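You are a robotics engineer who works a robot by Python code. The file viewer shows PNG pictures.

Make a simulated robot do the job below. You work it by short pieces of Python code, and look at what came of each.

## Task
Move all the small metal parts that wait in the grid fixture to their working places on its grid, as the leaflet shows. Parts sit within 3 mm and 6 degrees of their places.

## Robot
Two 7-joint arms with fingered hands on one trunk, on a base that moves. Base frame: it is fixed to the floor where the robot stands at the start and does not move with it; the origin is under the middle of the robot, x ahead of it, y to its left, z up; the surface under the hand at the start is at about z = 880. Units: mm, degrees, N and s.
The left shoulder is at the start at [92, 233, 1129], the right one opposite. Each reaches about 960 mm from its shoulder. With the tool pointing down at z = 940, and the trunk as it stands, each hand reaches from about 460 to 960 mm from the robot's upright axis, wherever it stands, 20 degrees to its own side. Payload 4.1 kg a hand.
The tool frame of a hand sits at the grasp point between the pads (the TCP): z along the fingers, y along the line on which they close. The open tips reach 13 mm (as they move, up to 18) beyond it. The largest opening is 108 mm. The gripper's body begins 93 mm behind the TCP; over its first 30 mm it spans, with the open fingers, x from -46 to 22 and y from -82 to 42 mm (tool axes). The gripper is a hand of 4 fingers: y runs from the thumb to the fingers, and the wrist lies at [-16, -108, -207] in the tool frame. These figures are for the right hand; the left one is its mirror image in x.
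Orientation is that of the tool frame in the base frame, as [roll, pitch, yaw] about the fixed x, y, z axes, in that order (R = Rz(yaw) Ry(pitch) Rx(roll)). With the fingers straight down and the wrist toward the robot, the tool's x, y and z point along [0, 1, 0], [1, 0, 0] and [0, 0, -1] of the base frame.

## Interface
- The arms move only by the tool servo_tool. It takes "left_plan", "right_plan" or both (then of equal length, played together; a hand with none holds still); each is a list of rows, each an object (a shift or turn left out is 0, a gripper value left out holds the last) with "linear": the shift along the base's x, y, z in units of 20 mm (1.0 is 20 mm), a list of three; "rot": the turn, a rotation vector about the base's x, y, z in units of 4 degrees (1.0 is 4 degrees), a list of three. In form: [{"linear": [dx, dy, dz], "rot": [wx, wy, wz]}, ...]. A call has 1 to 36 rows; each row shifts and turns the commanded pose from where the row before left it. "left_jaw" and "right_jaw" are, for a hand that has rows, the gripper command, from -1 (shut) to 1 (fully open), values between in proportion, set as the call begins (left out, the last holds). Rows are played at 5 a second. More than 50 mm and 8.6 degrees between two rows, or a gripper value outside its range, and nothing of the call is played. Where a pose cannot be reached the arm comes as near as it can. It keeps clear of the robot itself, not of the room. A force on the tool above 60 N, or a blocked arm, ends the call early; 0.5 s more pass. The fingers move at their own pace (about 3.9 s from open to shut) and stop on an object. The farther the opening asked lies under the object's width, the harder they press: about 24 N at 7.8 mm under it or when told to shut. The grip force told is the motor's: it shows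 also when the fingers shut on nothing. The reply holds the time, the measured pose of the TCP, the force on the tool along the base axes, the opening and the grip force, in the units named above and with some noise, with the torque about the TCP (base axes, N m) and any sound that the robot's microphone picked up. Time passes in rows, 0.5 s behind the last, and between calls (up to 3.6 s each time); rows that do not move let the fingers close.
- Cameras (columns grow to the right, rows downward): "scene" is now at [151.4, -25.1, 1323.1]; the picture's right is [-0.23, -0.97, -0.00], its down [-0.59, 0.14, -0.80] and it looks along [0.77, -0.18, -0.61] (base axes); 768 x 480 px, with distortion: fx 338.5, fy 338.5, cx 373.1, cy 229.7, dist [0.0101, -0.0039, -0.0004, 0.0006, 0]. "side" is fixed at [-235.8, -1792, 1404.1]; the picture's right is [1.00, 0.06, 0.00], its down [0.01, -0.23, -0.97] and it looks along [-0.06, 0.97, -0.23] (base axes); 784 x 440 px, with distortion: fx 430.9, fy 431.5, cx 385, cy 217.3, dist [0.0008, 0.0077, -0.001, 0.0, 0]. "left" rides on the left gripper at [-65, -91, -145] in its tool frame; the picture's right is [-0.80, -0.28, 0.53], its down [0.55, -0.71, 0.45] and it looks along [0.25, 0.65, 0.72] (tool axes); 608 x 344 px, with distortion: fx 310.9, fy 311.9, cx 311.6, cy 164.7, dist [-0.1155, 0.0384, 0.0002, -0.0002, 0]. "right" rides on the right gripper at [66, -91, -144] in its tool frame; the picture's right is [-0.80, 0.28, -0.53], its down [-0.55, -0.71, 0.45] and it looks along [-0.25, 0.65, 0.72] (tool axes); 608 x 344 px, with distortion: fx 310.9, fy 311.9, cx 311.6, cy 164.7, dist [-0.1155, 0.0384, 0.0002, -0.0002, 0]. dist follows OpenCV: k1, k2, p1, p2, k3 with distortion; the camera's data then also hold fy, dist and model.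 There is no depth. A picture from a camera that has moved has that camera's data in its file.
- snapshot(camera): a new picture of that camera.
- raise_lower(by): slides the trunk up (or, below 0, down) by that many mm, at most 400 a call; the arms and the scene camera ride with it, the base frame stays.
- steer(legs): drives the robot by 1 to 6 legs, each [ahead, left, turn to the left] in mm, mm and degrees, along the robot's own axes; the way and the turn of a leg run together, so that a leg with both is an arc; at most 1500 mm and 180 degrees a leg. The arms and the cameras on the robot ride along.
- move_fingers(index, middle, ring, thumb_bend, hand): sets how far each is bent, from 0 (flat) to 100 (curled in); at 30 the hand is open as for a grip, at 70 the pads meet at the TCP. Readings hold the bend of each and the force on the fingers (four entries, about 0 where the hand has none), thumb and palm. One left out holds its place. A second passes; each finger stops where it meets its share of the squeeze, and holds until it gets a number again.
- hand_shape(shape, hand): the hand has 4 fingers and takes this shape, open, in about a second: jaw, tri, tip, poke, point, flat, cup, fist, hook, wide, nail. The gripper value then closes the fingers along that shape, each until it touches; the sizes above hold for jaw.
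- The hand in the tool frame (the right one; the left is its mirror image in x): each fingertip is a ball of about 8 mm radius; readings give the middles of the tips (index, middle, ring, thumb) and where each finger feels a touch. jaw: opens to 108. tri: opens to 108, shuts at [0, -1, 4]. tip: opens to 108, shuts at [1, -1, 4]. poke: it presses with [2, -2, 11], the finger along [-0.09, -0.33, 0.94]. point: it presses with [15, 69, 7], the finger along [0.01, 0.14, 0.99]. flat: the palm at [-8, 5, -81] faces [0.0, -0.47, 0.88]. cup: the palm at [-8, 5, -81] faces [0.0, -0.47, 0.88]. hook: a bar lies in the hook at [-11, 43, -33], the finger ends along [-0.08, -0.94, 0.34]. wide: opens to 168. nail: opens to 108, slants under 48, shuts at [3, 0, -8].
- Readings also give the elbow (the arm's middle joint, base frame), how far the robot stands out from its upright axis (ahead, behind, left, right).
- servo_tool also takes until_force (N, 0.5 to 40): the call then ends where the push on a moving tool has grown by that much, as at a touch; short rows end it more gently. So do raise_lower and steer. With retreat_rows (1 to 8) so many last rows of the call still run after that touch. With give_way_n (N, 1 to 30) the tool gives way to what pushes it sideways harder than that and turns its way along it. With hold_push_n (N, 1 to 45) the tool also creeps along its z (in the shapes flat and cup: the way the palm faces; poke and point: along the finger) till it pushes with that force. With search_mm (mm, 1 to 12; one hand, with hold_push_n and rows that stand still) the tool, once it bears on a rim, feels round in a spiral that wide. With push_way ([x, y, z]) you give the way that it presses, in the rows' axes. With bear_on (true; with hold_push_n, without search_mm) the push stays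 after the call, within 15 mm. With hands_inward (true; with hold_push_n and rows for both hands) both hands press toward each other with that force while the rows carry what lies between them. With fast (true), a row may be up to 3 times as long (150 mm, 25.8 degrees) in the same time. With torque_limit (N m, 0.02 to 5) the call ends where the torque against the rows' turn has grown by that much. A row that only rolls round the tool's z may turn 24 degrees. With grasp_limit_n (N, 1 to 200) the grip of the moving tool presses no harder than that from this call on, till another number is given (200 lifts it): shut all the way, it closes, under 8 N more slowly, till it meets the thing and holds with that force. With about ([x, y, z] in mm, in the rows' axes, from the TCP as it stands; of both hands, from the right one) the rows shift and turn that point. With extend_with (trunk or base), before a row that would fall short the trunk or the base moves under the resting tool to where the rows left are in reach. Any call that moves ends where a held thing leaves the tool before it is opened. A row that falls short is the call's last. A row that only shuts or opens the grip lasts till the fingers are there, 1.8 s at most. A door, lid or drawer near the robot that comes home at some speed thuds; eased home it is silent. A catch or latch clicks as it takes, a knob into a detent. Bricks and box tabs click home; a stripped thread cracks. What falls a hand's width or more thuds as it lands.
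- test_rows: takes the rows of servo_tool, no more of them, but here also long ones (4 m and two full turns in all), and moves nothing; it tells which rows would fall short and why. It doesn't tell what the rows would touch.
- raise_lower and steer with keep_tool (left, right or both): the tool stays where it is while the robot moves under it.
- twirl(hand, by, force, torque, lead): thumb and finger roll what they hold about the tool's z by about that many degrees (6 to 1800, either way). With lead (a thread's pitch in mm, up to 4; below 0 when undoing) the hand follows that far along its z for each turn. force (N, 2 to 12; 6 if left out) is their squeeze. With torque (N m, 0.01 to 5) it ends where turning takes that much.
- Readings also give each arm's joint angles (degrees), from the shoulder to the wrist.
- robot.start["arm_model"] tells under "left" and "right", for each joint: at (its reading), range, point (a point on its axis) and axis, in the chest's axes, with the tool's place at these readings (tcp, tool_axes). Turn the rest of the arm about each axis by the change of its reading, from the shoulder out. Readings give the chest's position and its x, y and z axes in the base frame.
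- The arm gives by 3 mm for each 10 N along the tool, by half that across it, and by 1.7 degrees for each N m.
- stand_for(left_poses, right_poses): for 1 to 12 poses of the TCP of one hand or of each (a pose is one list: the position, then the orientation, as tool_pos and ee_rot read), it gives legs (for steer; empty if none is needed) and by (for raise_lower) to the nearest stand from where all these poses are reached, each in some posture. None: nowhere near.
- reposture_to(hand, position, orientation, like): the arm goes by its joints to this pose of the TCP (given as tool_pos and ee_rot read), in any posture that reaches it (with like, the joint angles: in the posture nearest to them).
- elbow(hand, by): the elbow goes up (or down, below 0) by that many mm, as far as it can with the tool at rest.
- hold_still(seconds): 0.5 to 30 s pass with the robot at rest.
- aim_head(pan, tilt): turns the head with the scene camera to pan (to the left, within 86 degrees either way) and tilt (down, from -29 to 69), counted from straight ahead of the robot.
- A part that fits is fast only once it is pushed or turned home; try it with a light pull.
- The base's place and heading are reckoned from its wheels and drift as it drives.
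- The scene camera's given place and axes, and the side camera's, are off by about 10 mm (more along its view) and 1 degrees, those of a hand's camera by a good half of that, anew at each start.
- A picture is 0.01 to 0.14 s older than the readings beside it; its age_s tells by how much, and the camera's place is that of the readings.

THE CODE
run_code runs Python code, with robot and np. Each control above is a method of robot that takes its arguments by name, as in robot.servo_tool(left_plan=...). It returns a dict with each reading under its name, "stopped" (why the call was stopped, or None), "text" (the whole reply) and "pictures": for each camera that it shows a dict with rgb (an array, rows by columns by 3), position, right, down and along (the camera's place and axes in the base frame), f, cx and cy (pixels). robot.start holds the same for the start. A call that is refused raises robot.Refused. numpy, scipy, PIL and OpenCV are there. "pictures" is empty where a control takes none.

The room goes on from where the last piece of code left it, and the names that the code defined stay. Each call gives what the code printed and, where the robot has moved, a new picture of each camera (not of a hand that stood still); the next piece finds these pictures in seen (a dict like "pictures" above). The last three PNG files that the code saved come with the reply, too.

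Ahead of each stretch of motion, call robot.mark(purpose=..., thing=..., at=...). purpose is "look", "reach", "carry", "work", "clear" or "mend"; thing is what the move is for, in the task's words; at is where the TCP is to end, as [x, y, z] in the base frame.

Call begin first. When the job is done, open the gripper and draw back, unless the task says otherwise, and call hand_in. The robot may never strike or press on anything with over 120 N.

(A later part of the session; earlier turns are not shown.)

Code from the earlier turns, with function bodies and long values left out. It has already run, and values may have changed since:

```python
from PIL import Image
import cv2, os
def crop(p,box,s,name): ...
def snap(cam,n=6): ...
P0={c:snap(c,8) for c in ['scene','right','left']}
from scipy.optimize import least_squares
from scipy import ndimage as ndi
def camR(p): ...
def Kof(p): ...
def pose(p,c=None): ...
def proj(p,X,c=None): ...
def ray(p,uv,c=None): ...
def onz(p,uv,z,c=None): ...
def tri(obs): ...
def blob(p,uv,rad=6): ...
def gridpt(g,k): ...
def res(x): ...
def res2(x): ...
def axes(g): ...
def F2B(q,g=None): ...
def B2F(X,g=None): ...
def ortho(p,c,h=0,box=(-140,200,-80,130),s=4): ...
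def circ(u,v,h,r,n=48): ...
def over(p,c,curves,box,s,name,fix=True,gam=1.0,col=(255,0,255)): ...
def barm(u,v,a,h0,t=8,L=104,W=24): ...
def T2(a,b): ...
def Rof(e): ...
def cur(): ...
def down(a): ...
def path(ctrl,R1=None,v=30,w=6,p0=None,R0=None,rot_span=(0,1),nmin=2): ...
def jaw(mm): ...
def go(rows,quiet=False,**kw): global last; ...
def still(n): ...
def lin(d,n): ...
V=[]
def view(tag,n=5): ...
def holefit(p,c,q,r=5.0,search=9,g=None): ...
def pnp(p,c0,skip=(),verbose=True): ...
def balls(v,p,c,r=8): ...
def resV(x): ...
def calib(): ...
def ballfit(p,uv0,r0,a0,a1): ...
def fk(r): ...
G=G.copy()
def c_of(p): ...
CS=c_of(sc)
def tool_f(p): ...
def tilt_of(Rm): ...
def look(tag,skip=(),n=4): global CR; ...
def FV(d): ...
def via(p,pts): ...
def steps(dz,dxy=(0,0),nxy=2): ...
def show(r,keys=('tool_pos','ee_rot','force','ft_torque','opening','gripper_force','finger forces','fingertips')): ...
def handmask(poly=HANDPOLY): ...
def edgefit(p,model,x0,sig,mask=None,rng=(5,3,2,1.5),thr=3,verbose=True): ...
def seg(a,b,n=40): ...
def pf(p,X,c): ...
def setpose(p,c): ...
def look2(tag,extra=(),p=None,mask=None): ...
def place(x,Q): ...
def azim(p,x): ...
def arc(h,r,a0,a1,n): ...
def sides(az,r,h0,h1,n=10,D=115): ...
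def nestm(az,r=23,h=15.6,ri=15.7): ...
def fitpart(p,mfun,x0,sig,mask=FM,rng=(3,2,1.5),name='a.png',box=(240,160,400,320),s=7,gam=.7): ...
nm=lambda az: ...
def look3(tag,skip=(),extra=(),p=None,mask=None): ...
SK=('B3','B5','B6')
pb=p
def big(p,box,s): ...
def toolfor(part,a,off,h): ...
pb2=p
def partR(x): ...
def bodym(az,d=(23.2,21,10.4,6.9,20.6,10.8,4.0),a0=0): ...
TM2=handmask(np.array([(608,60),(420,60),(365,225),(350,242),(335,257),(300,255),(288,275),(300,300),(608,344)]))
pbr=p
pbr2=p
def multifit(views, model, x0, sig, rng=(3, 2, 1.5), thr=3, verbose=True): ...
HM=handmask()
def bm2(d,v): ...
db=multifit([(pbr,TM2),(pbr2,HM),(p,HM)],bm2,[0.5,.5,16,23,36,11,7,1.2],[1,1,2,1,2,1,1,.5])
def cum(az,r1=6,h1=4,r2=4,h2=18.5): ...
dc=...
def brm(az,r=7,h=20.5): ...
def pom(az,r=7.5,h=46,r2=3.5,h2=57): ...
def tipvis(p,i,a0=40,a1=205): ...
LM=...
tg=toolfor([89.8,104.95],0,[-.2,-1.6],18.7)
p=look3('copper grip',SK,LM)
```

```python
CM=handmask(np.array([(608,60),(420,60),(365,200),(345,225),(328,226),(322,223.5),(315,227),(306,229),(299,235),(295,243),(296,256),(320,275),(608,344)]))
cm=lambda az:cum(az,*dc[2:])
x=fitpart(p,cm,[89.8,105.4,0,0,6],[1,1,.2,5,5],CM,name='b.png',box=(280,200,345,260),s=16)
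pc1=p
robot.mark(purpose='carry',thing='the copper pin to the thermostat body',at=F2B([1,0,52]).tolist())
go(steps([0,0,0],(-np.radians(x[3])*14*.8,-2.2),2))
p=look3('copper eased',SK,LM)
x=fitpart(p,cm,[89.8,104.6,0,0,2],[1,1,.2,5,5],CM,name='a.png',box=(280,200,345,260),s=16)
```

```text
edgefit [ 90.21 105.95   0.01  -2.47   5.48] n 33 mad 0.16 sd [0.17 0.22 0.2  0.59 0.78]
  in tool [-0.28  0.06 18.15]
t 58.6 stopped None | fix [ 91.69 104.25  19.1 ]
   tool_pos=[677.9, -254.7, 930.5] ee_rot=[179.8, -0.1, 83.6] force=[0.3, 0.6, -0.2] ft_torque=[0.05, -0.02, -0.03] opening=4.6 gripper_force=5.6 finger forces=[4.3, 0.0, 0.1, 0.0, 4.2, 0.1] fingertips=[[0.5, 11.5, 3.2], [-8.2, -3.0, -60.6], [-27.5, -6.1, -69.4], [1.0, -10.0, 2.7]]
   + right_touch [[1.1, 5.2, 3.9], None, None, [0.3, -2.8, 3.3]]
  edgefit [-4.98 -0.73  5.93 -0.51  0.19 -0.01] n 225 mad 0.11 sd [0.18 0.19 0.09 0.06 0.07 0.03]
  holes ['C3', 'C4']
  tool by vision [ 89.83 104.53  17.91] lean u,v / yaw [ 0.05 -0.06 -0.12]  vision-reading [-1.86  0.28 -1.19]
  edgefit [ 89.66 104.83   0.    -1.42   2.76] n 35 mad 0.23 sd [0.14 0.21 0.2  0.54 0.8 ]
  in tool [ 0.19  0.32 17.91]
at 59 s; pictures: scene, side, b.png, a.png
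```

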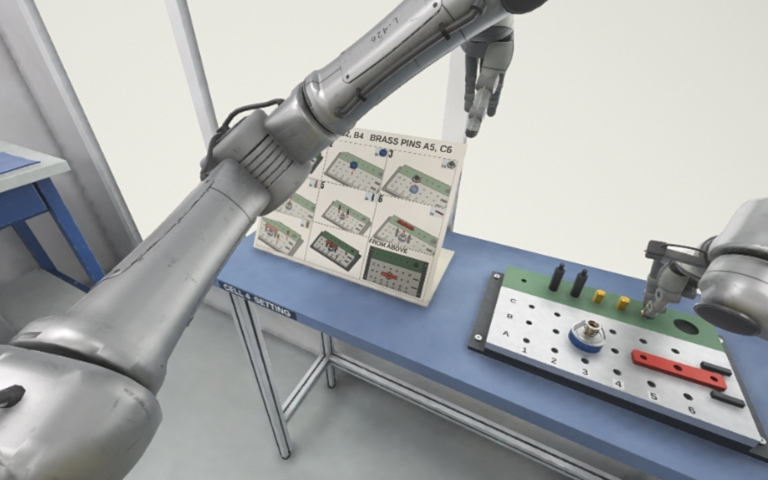

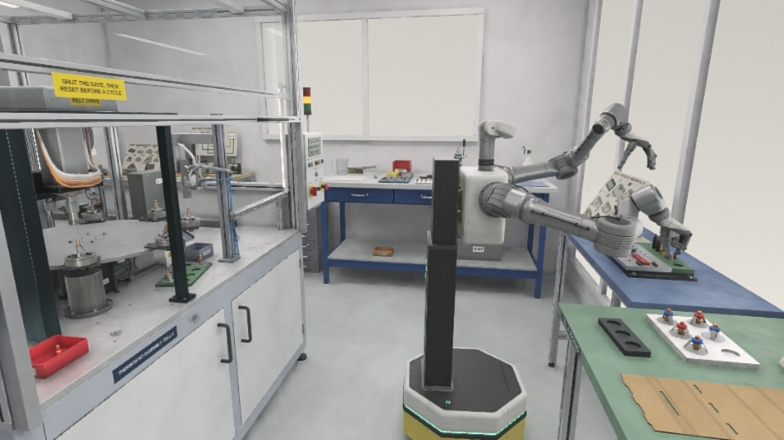

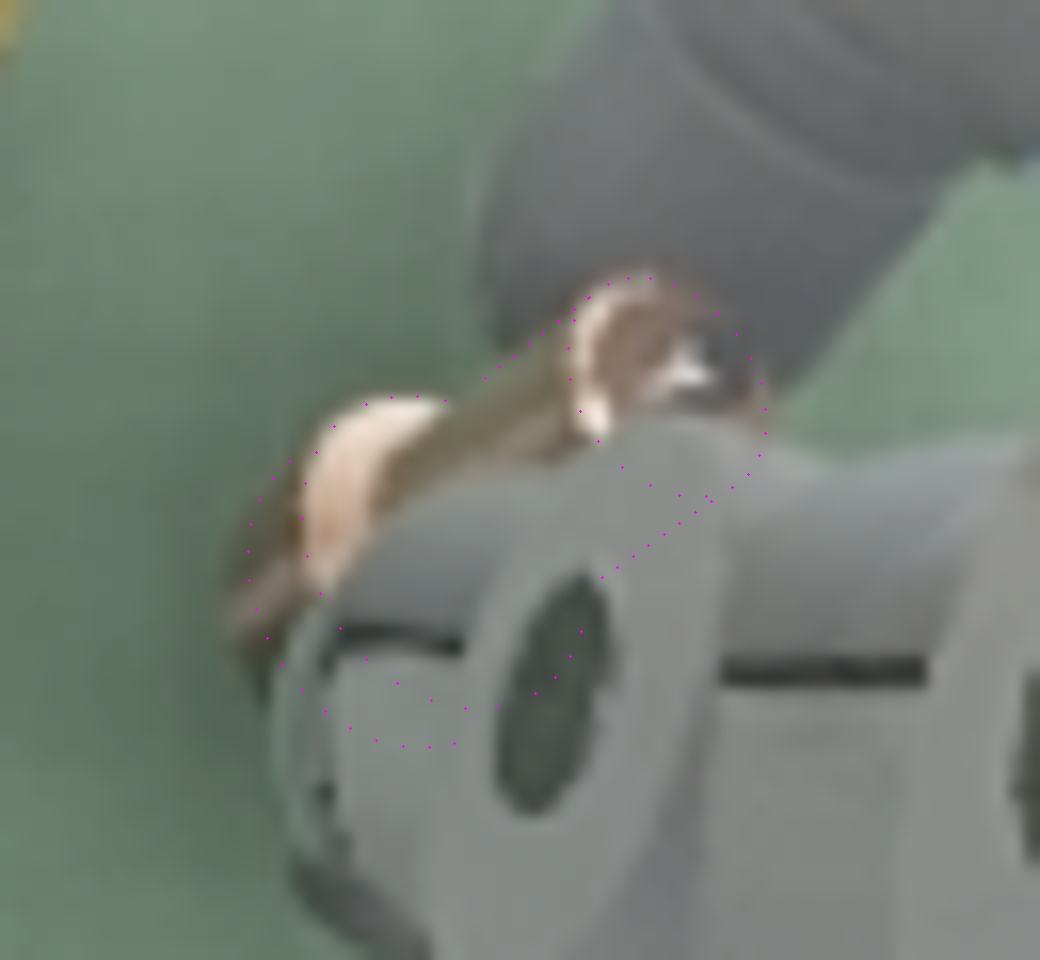

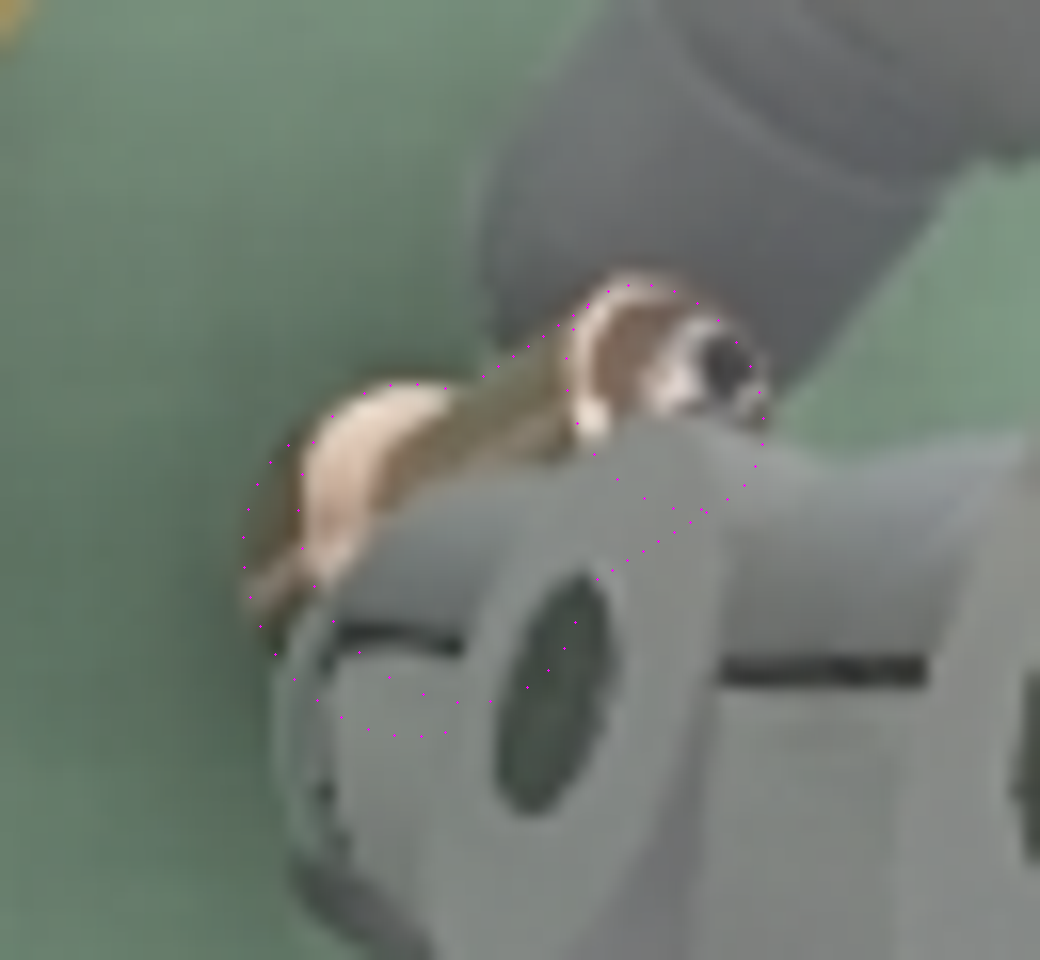

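```python
go(steps([1,3,5,6,6,5],(0.2,-.7)))
p=look3('copper lifted',SK,LM)
x=fitpart(p,cm,np.r_[p['t']+[-.2,.3,-17.9],0,3],[1,1,.3,5,5],CM,name='a.png',box=(270,200,345,270),s=14)
sc=snap('scene',8); pnp(sc,CS,skip=SK)
over(sc,sc['c'],[place(x,circ(0,0,4,6,20)),place(x,circ(0,0,-8,6,20)),circ(90,105,0,6.5,20)],(630,270,690,325),16,'b.png',gam=.8);
```

```text
t 60.3 stopped None | fix [ 89.96 101.74  45.7 ]
   tool_pos=[675.6, -252.7, 957.1] ee_rot=[179.8, -0.1, 83.6] force=[-1.1, -0.2, 0.5] ft_torque=[0.05, -0.02, -0.01] opening=5.3 gripper_force=5.4 finger forces=[4.4, 0.1, 0.0, 0.1, 4.4, 0.0] fingertips=[[0.5, 11.5, 3.2], [-8.2, -3.0, -60.6], [-27.5, -6.1, -69.4], [1.2, -9.0, 2.8]]
   + right_touch [[1.2, 5.0, 4.2], None, None, [1.0, -2.4, 3.7]]
  edgefit [-4.53 -0.84  7.1  -0.62  0.2   0.01] n 252 mad 0.10 sd [0.21 0.21 0.11 0.06 0.07 0.03]
  holes ['C3', 'C4']
  tool by vision [ 89.9  103.51  43.78] lean u,v / yaw [ 0.03 -0.11 -0.13]  vision-reading [-0.06  1.77 -1.92]
  edgefit [ 90.06 103.87  25.88  -2.52   2.14] n 31 mad 0.26 sd [0.18 0.27 0.29 0.68 0.97]
  in tool [-0.15  0.39 17.9 ]
pnp 14 rms 0.04 r 4.57 c [  4.13  -7.14 -13.26   0.05   1.12   0.71]
at 60 s; pictures: scene, right, side, a.png, b.png
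```

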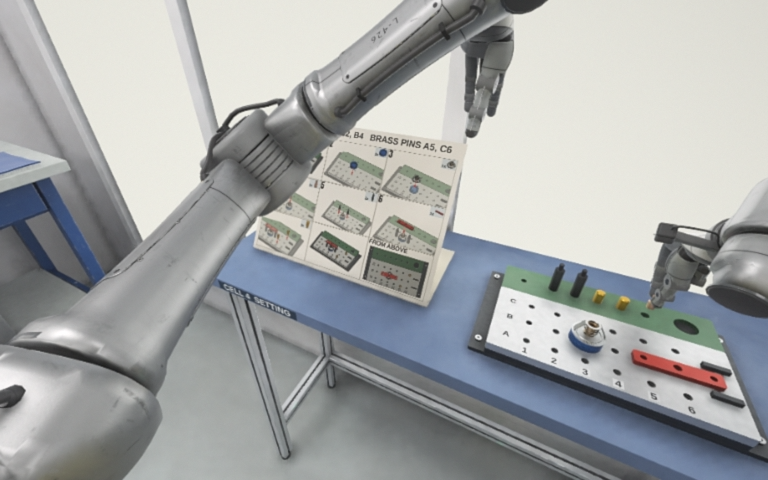

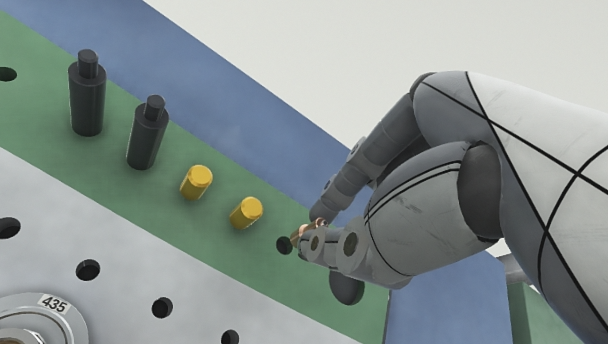

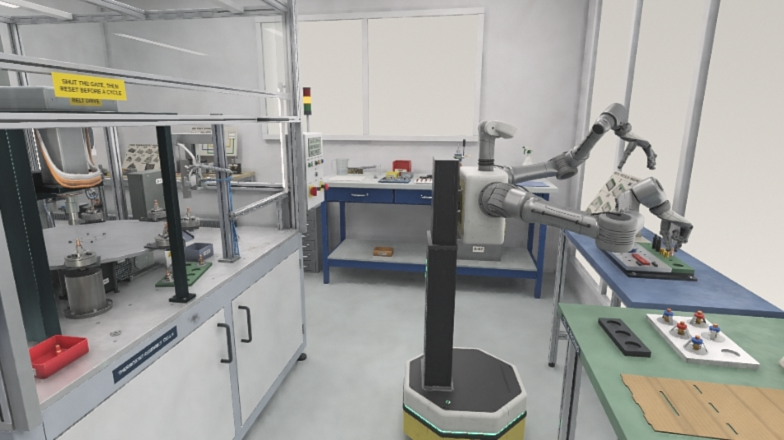

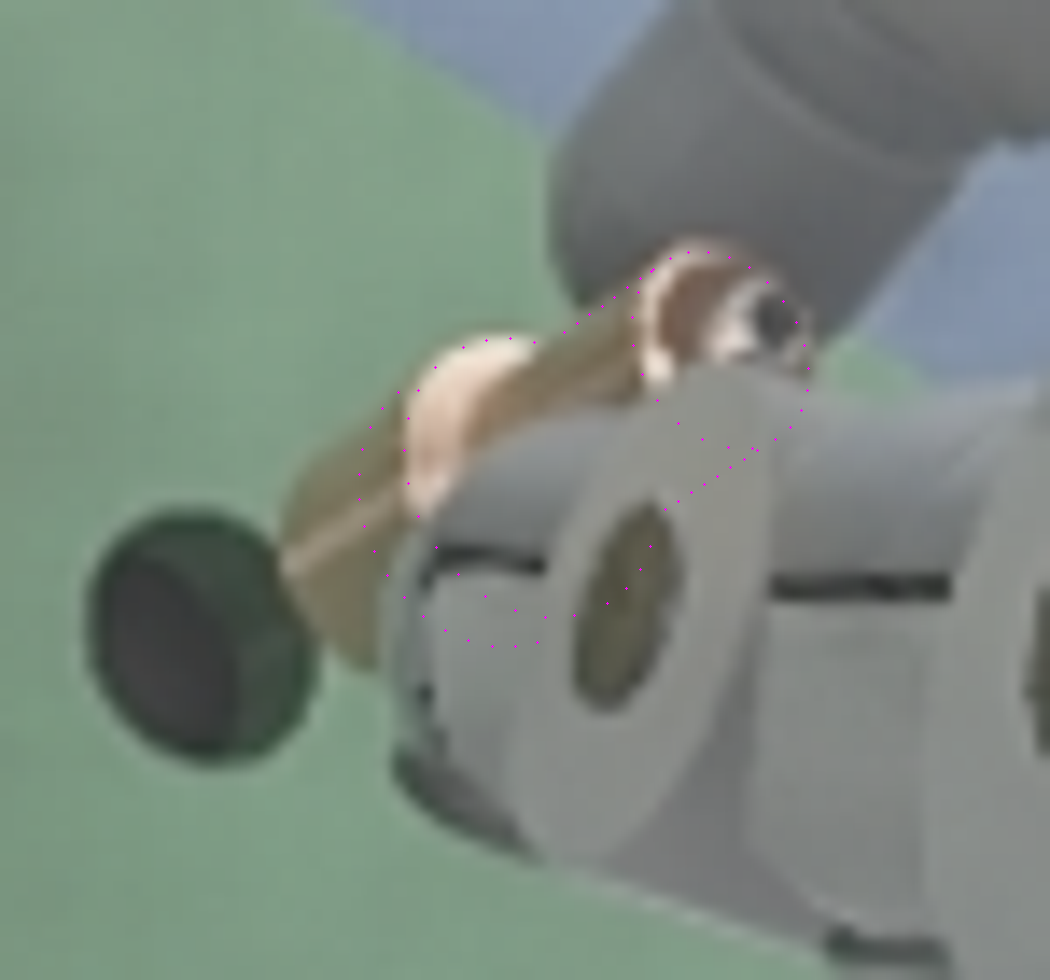

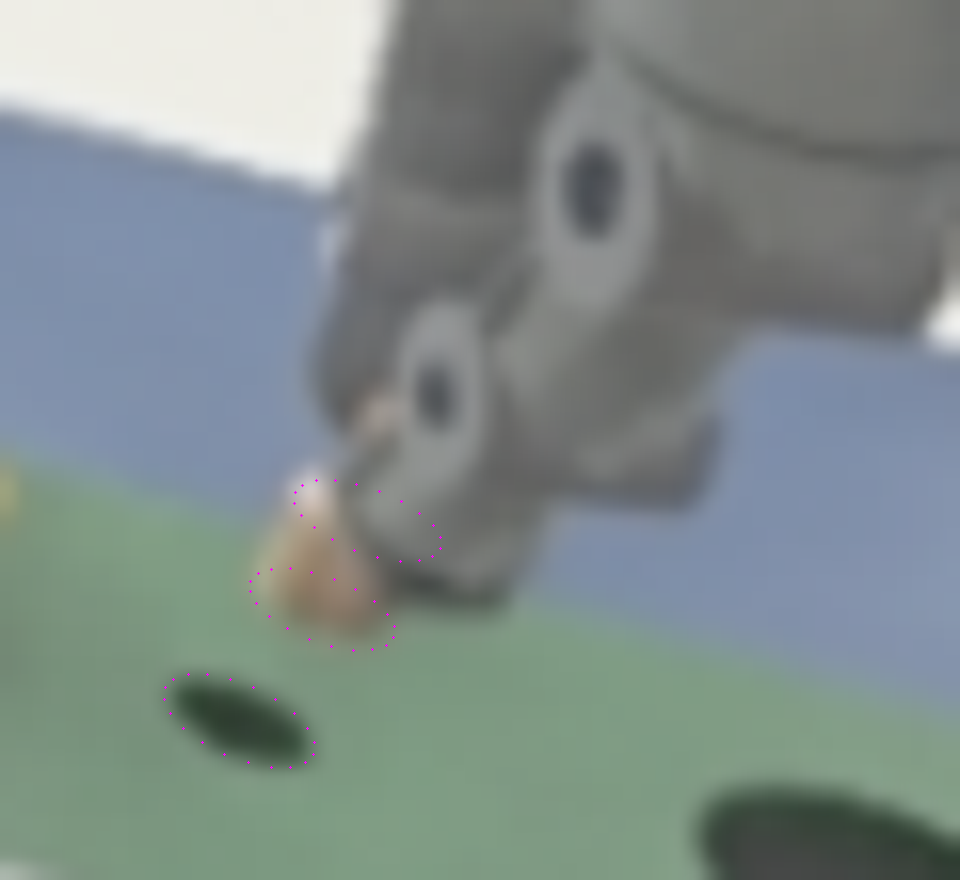

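```python
def cm2(az,L=7.6):
    r1,h1,r2,h2=6.1,4.06,4.14,19.12
    return [arc(-L,r1-.1,az-1.4,az+1.4,22),arc(h2,r2,az+1.6,az+4.7,14),arc(h2,r2,az-1.3,az+1.3,10),arc(h1,r1,az-1.3,az+1.3,12),arc(h1,r1,az+1.6,az+2.2,4),arc(h1,r1,az-2.2,az-1.6,4)]+sides(az,r2,h1+7,h2-1,8)+sides(az,r1,-L+1,h1-1,10)
x=fitpart(p,cm2,np.r_[p['t']+[-.2,.3,-17.9],0,3],[1,1,.3,5,5],CM,name=None)
off=place(x,[0,0,-8])-p['t']; print(off)
tg=np.array([.7,.55,43])-off
go(path(via(p,[[80,92,80],tg+[0,0,18],tg]),down(0),v=26))
p=look('copper over bore',SK)
x=fitpart(p,cm2,np.r_[p['t']+[-.2,.3,-17.9],0,3],[1,1,.3,5,5],CM,name='a.png',box=(260,200,345,285),s=12)
print('foot',place(x,[0,0,-8]))
sc=snap('scene',8); pnp(sc,CS,skip=SK)
over(sc,sc['c'],[place(x,circ(0,0,4,6,20)),place(x,circ(0,0,-7.6,6,20)),circ(.7,.55,37,7,20)],(565,290,625,350),16,'b.png',gam=.8);
```

```text
edgefit [ 90.09 103.84  25.85  -2.49   2.15] n 56 mad 0.27 sd [0.13 0.19 0.29 0.34 0.6 ]
  in tool [-0.18  0.36 17.93]
[  0.54   0.03 -25.92]
t 62.8 stopped None | fix [ 2.63  0.09 70.4 ]
   tool_pos=[584.2, -154.7, 981.8] ee_rot=[-179.7, 0.1, 84.1] force=[-0.9, -0.1, 0.1] ft_torque=[0.0, 0.03, 0.01] opening=4.6 gripper_force=5.0 finger forces=[4.3, 0.0, 0.0, 0.0, 4.2, 0.0] fingertips=[[0.5, 11.5, 3.2], [-8.2, -3.0, -60.6], [-27.5, -6.1, -69.4], [0.8, -10.0, 2.8]]
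   + right_touch [[1.3, 4.8, 3.8], None, None, [0.7, -3.0, 3.6]]
pnp 11 rms 0.04 r 5.01 c [-7.17 -0.45  6.56 -0.5   0.71  0.25]
  tool by vision [ 0.31  0.26 70.05] lean u,v / yaw [ 0.37 -0.17 -0.1 ]  vision-reading [-2.33  0.17 -0.35]
  edgefit [ 0.46  0.54 52.13 -2.63  2.54] n 46 mad 0.16 sd [0.13 0.18 0.29 0.4  0.63]
  in tool [-0.03  0.33 17.92]
foot [ 0.83  0.18 44.15]
pnp 14 rms 0.04 r 4.55 c [  4.31  -7.27 -12.85   0.03   1.13   0.72]
at 63 s; pictures: scene, right, side, a.png, b.png
```

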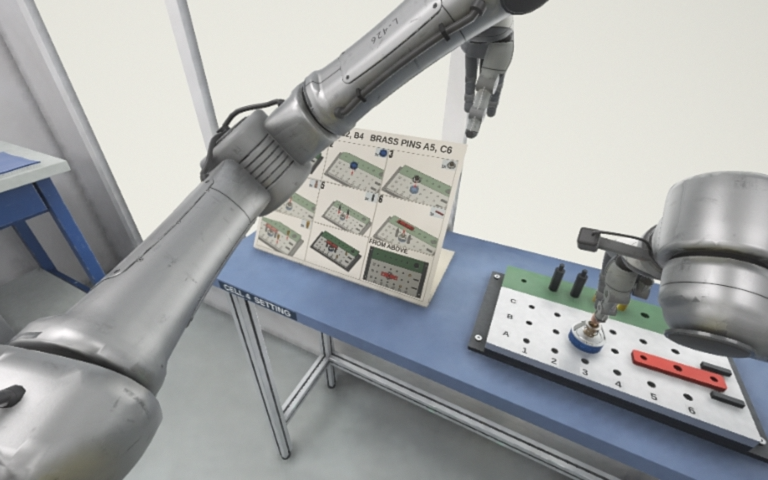

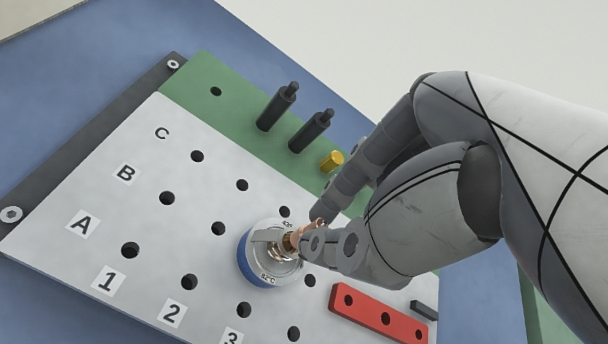

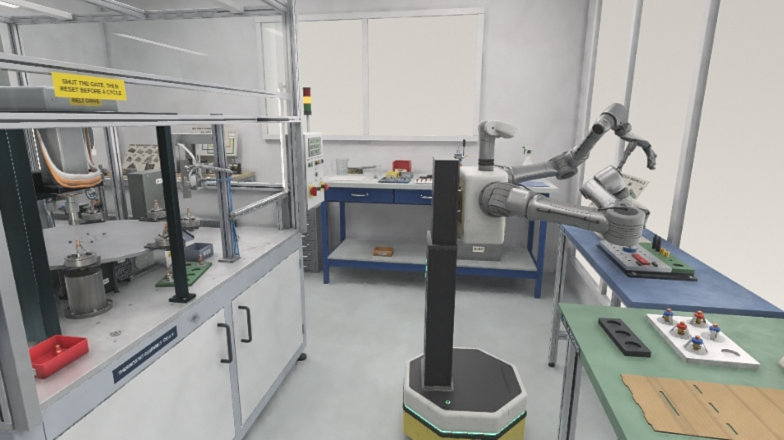

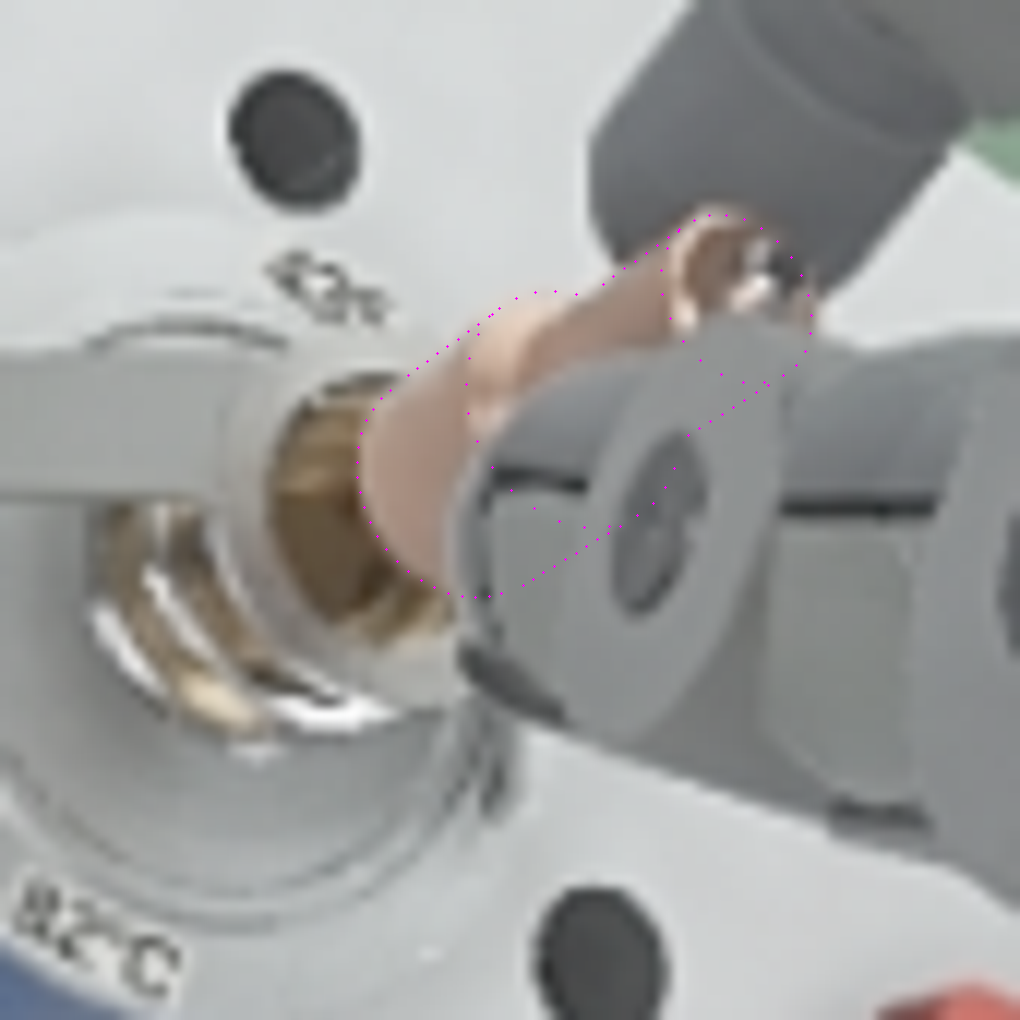

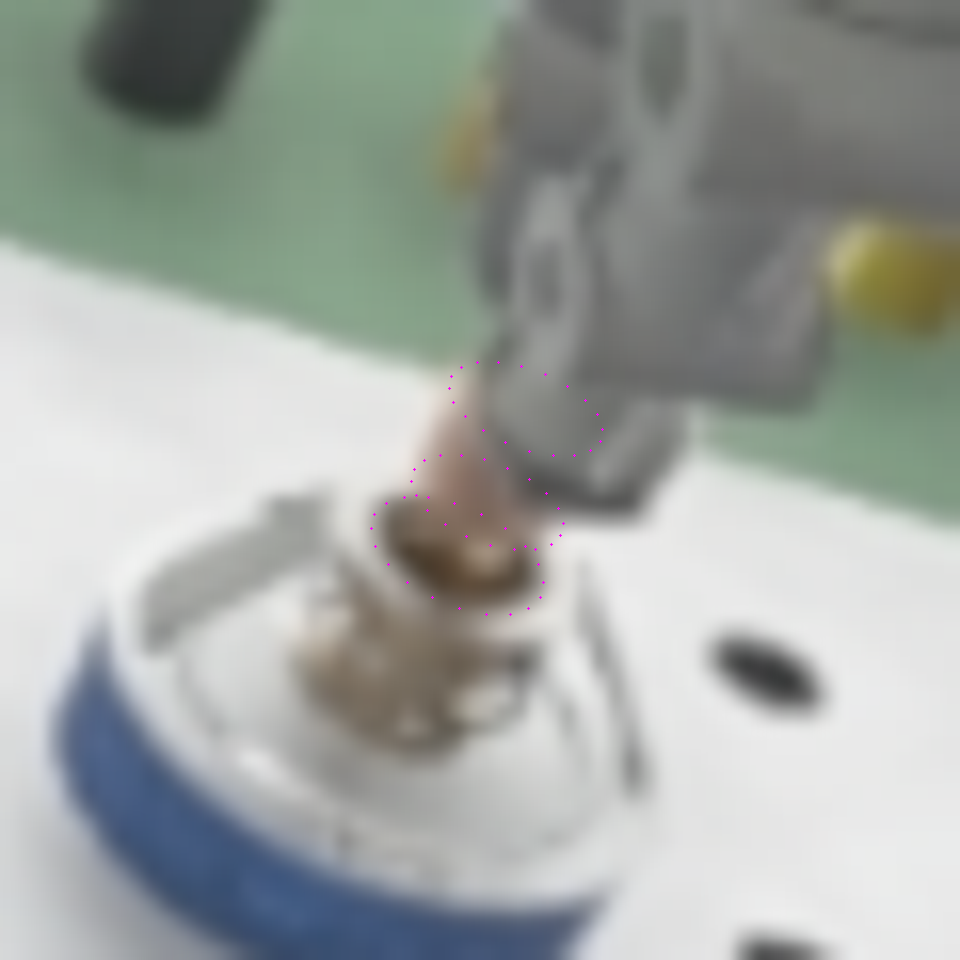

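```python
go(steps([-2,-2.5,-1.5]+[-1.1]*15,(0,.3)),until_force=2.5)
p=look('copper in',SK)
cm3=lambda az:cm2(az)[1:8]
x=fitpart(p,cm3,np.r_[p['t']+[0,.3,-17.9],-1,1],[1,1,.3,5,5],CM,name='a.png',box=(260,200,345,285),s=12)
print('foot',place(x,[0,0,-8]))
```

```text
t 65.8 stopped stopped in row 13 (right hand): the force on the tool changed by as much as was asked; the commanded pose now lies on the row's line, as far along as the tool got | fix [ 1.23 -0.87 56.5 ]
   tool_pos=[583.4, -153.2, 967.9] ee_rot=[-179.8, 0.1, 84.1] force=[0.6, -0.7, 0.8] ft_torque=[0.02, 0.01, 0.04] opening=5.4 gripper_force=5.4 finger forces=[4.4, 0.1, 0.1, 0.1, 4.4, 0.1] fingertips=[[0.5, 11.5, 3.2], [-8.2, -3.0, -60.6], [-27.5, -6.1, -69.4], [0.8, -10.0, 2.8]]
   + right_touch [[0.8, 5.8, 3.9], None, None, [-0.2, -3.3, 3.4]]
pnp 11 rms 0.04 r 5.01 c [-5.69  0.6   6.26 -0.33  0.4  -0.06]
  tool by vision [ 0.43 -0.1  56.21] lean u,v / yaw [ 0.33 -0.19  0.37]  vision-reading [-0.8   0.76 -0.29]
  edgefit [ 1.1   1.41 38.35 -7.48 -6.64] n 27 mad 0.19 sd [0.21 0.33 0.3  0.69 1.04]
  in tool [-0.58  1.57 17.86]
foot [ 2.14  2.33 30.48]
at 66 s; pictures: scene, right, side, a.png
```

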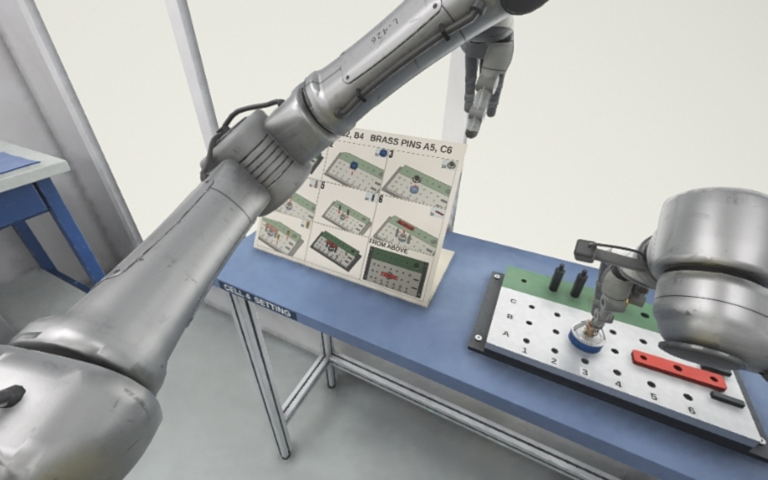

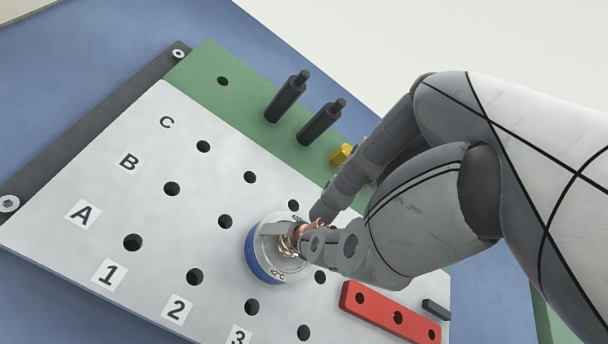

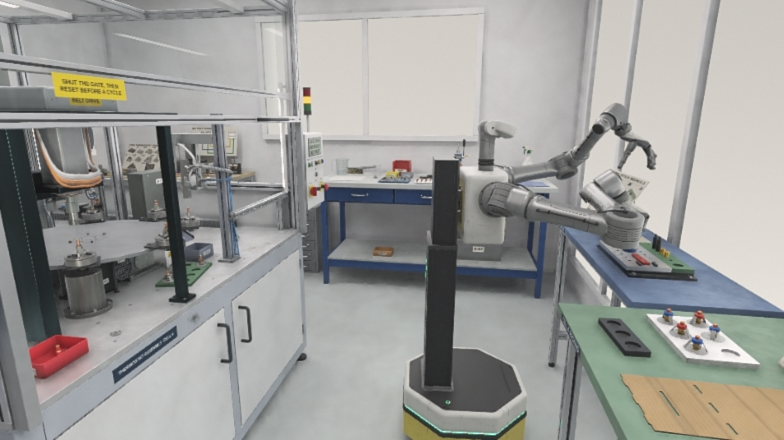

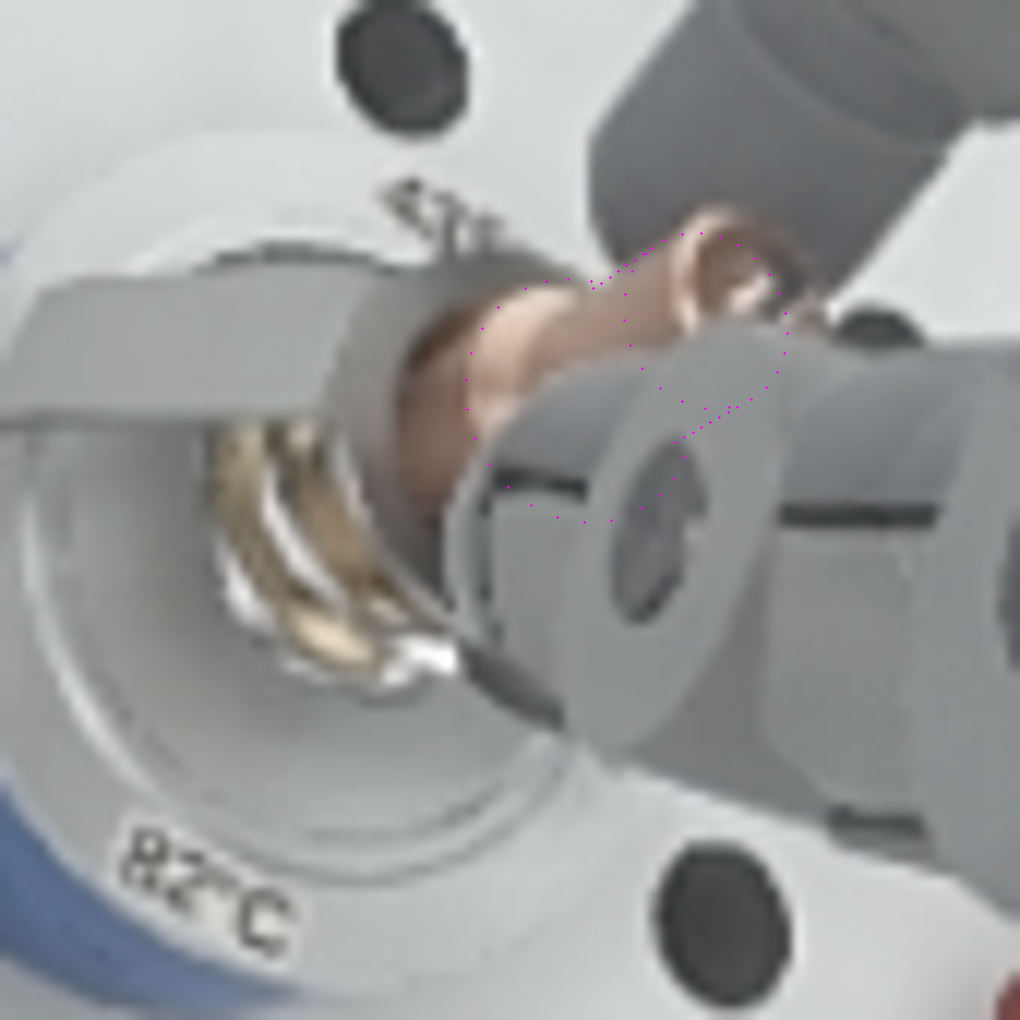

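```python
v=[v for v in V if v['tag']=='copper lifted'][0]; az=azim(v,[90,105,0])
edgefit(v,lambda d:[pf(v,arc(0,d[2],az-2.2,az+2.2,40)+[d[0],d[1],0],v['c']),pf(v,arc(-d[3],d[2],az+np.pi-.8,az+np.pi+.8,20)+[d[0],d[1],0],v['c'])],[90,105,6.5,7.5],np.array([1,1,1,2]),rng=(2,1.5),thr=1)
def enh(im):
    a=im.astype(float); a=np.clip((a-25)/130,0,1)**.8; return (a*255).astype(np.uint8)
ims=[]
for v,c in [(pbr2,(.7,.55,37)),(pb,(144.9,105,21.1))]:
    uv=pf(v,c,v['c'])[0].astype(int); box=(uv[0]-18,uv[1]-18,uv[0]+18,uv[1]+18)
    w=dict(v); w['rgb']=enh(v['rgb'])
    ims.append(np.vstack([over(w,v['c'],[],box,15,None),over(w,v['c'],[circ(c[0],c[1],c[2]-d,6.5,30) for d in (0,6.5,12)],box,15,None)]))
Image.fromarray(np.hstack(ims)).save('b.png')
x=fitpart(p,cm3,np.r_[p['t']+[0.1,.4,-17.3],-1.5,2],[1,1,.6,4,4],CM,rng=(1.5,1.2),name='a.png',box=(260,200,345,285),s=12)
print('foot',place(x,[0,0,-8]))
sc=snap('scene',8); pnp(sc,CS,skip=SK)
over(sc,sc['c'],[place(x,circ(0,0,4,6,20)),circ(.7,.55,37,7,20)],(565,290,625,350),16,'c.png',gam=.8);
```

```text
edgefit [ 89.72 104.81   6.23   7.91] n 60 mad 0.09 sd [0.07 0.08 0.05 0.24]
  edgefit [ 0.26  0.29 38.71 -1.56  0.92] n 25 mad 0.19 sd [0.28 0.44 0.6  0.91 1.65]
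  in tool [ 0.27  0.45 17.5 ]
foot [ 0.48  0.16 30.71]
pnp 13 rms 0.04 r 4.54 c [  4.35  -7.43 -12.8    0.01   1.13   0.73]
at 66 s; pictures: b.png, a.png, c.png
```

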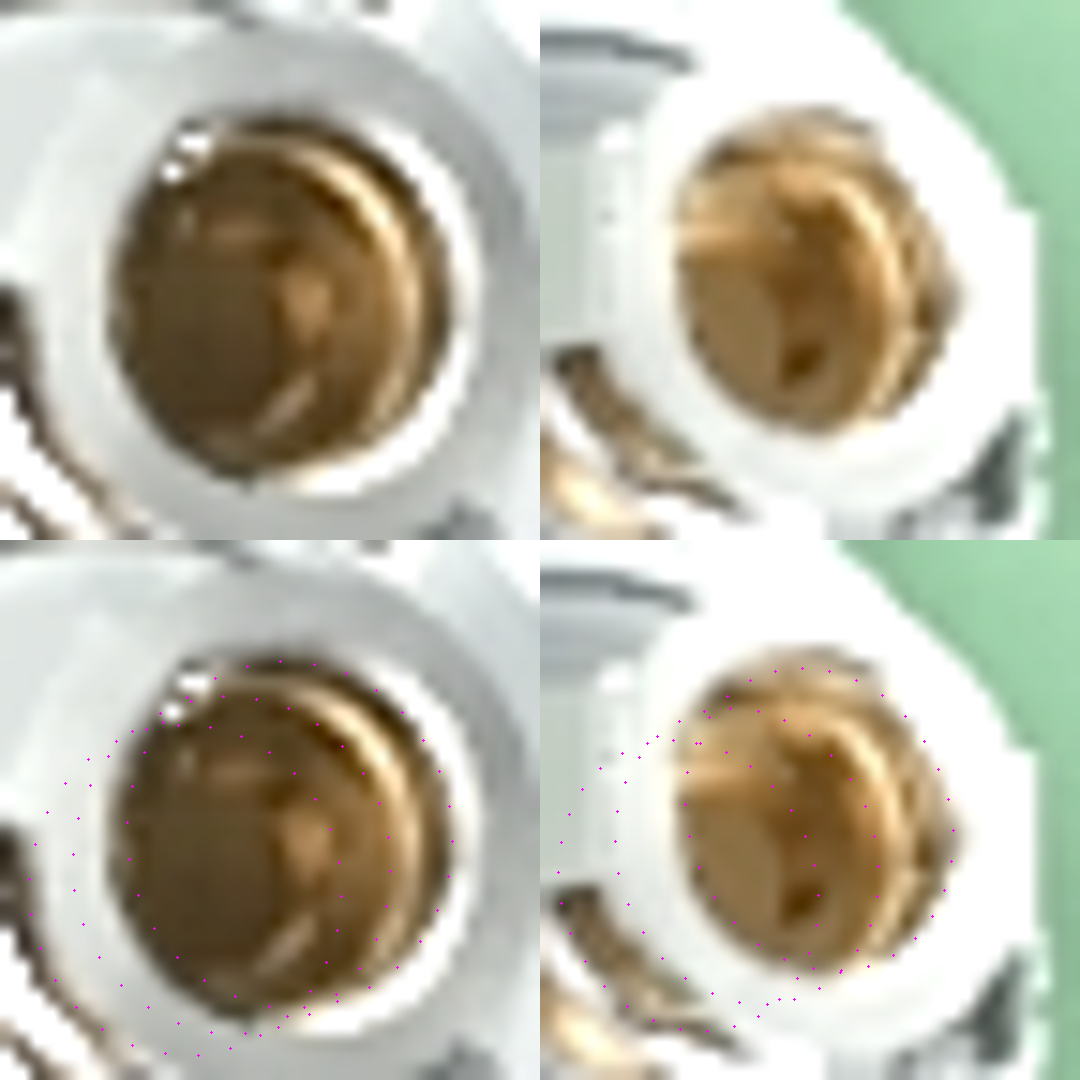

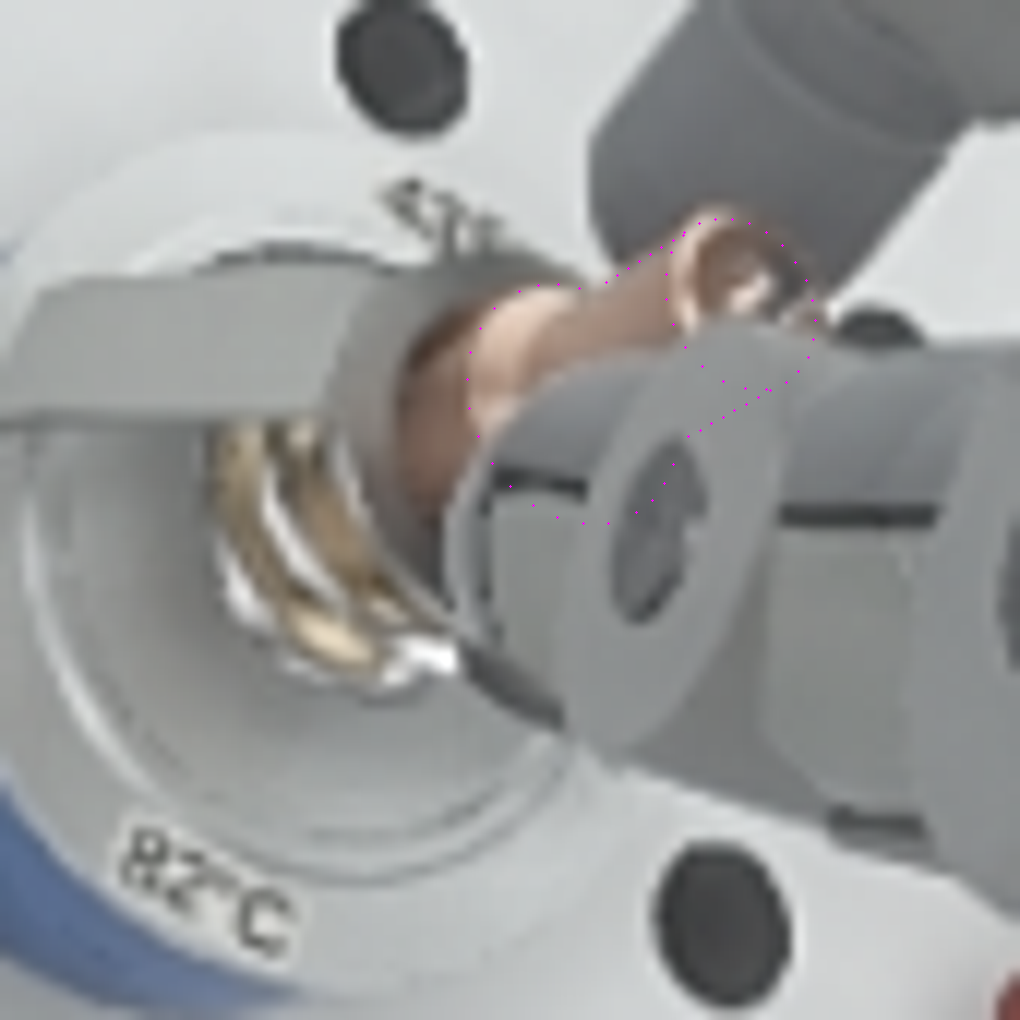

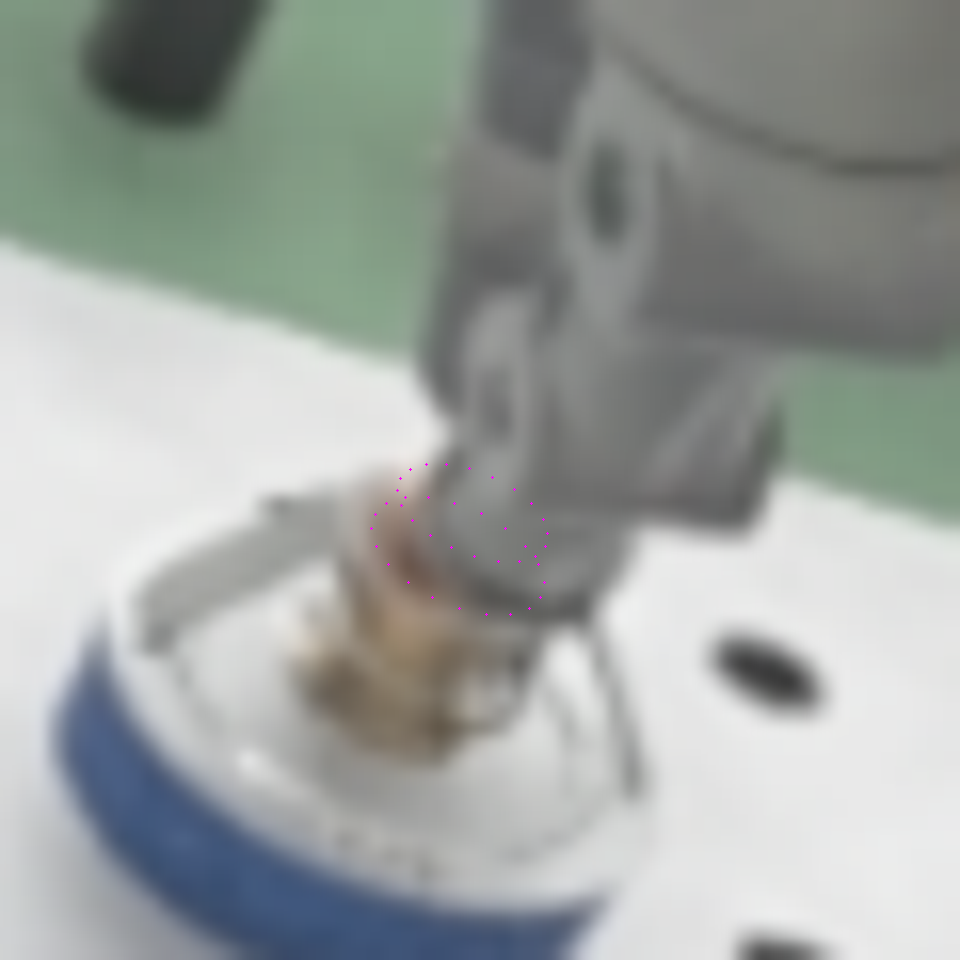

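```python
def orth2(p,c0,h,R=9,s=20):
    d=np.arange(-R,R,1/s); U,W=np.meshgrid(d,-d); uv=pf(p,np.stack([U+c0[0],W+c0[1],0*U+h],-1).reshape(-1,3),p['c']).reshape(*U.shape,2).astype(np.float32)
    im=cv2.remap(enh(p['rgb']),uv[...,0],uv[...,1],cv2.INTER_CUBIC)
    for a in np.linspace(0,6.28,30): cv2.circle(im,(int((R+6.2*np.cos(a))*s),int((R+6.2*np.sin(a))*s)),1,(255,0,255),-1)
    return im
rows=[]
for v,c in [(pbr2,(.7,.55,37)),(pb,(144.9,105,21.1)),(pbr,(.7,.55,37))]:
    rows.append(np.hstack([orth2(v,c,c[2]-d) for d in (3,6,10,15)]))
Image.fromarray(np.vstack(rows)).save('a.png')
vv=[v for v in V if v['tag'] in('over copper','at copper','copper lifted')]
Image.fromarray(np.hstack([big(pbr,(285,200,350,260),11),big(pb2,(280,200,345,260),11)])).save('b.png')
q=P0['scene']
Image.fromarray(np.vstack([np.hstack([big(q,(83,222,113,252),20),big(q,(171,220,201,250),20)]),np.hstack([big(q,(84,264,114,294),20),big(sc,(262,222,292,252),20)])])).save('c.png')
```

```text
at 66 s; pictures: a.png, b.png, c.png
```

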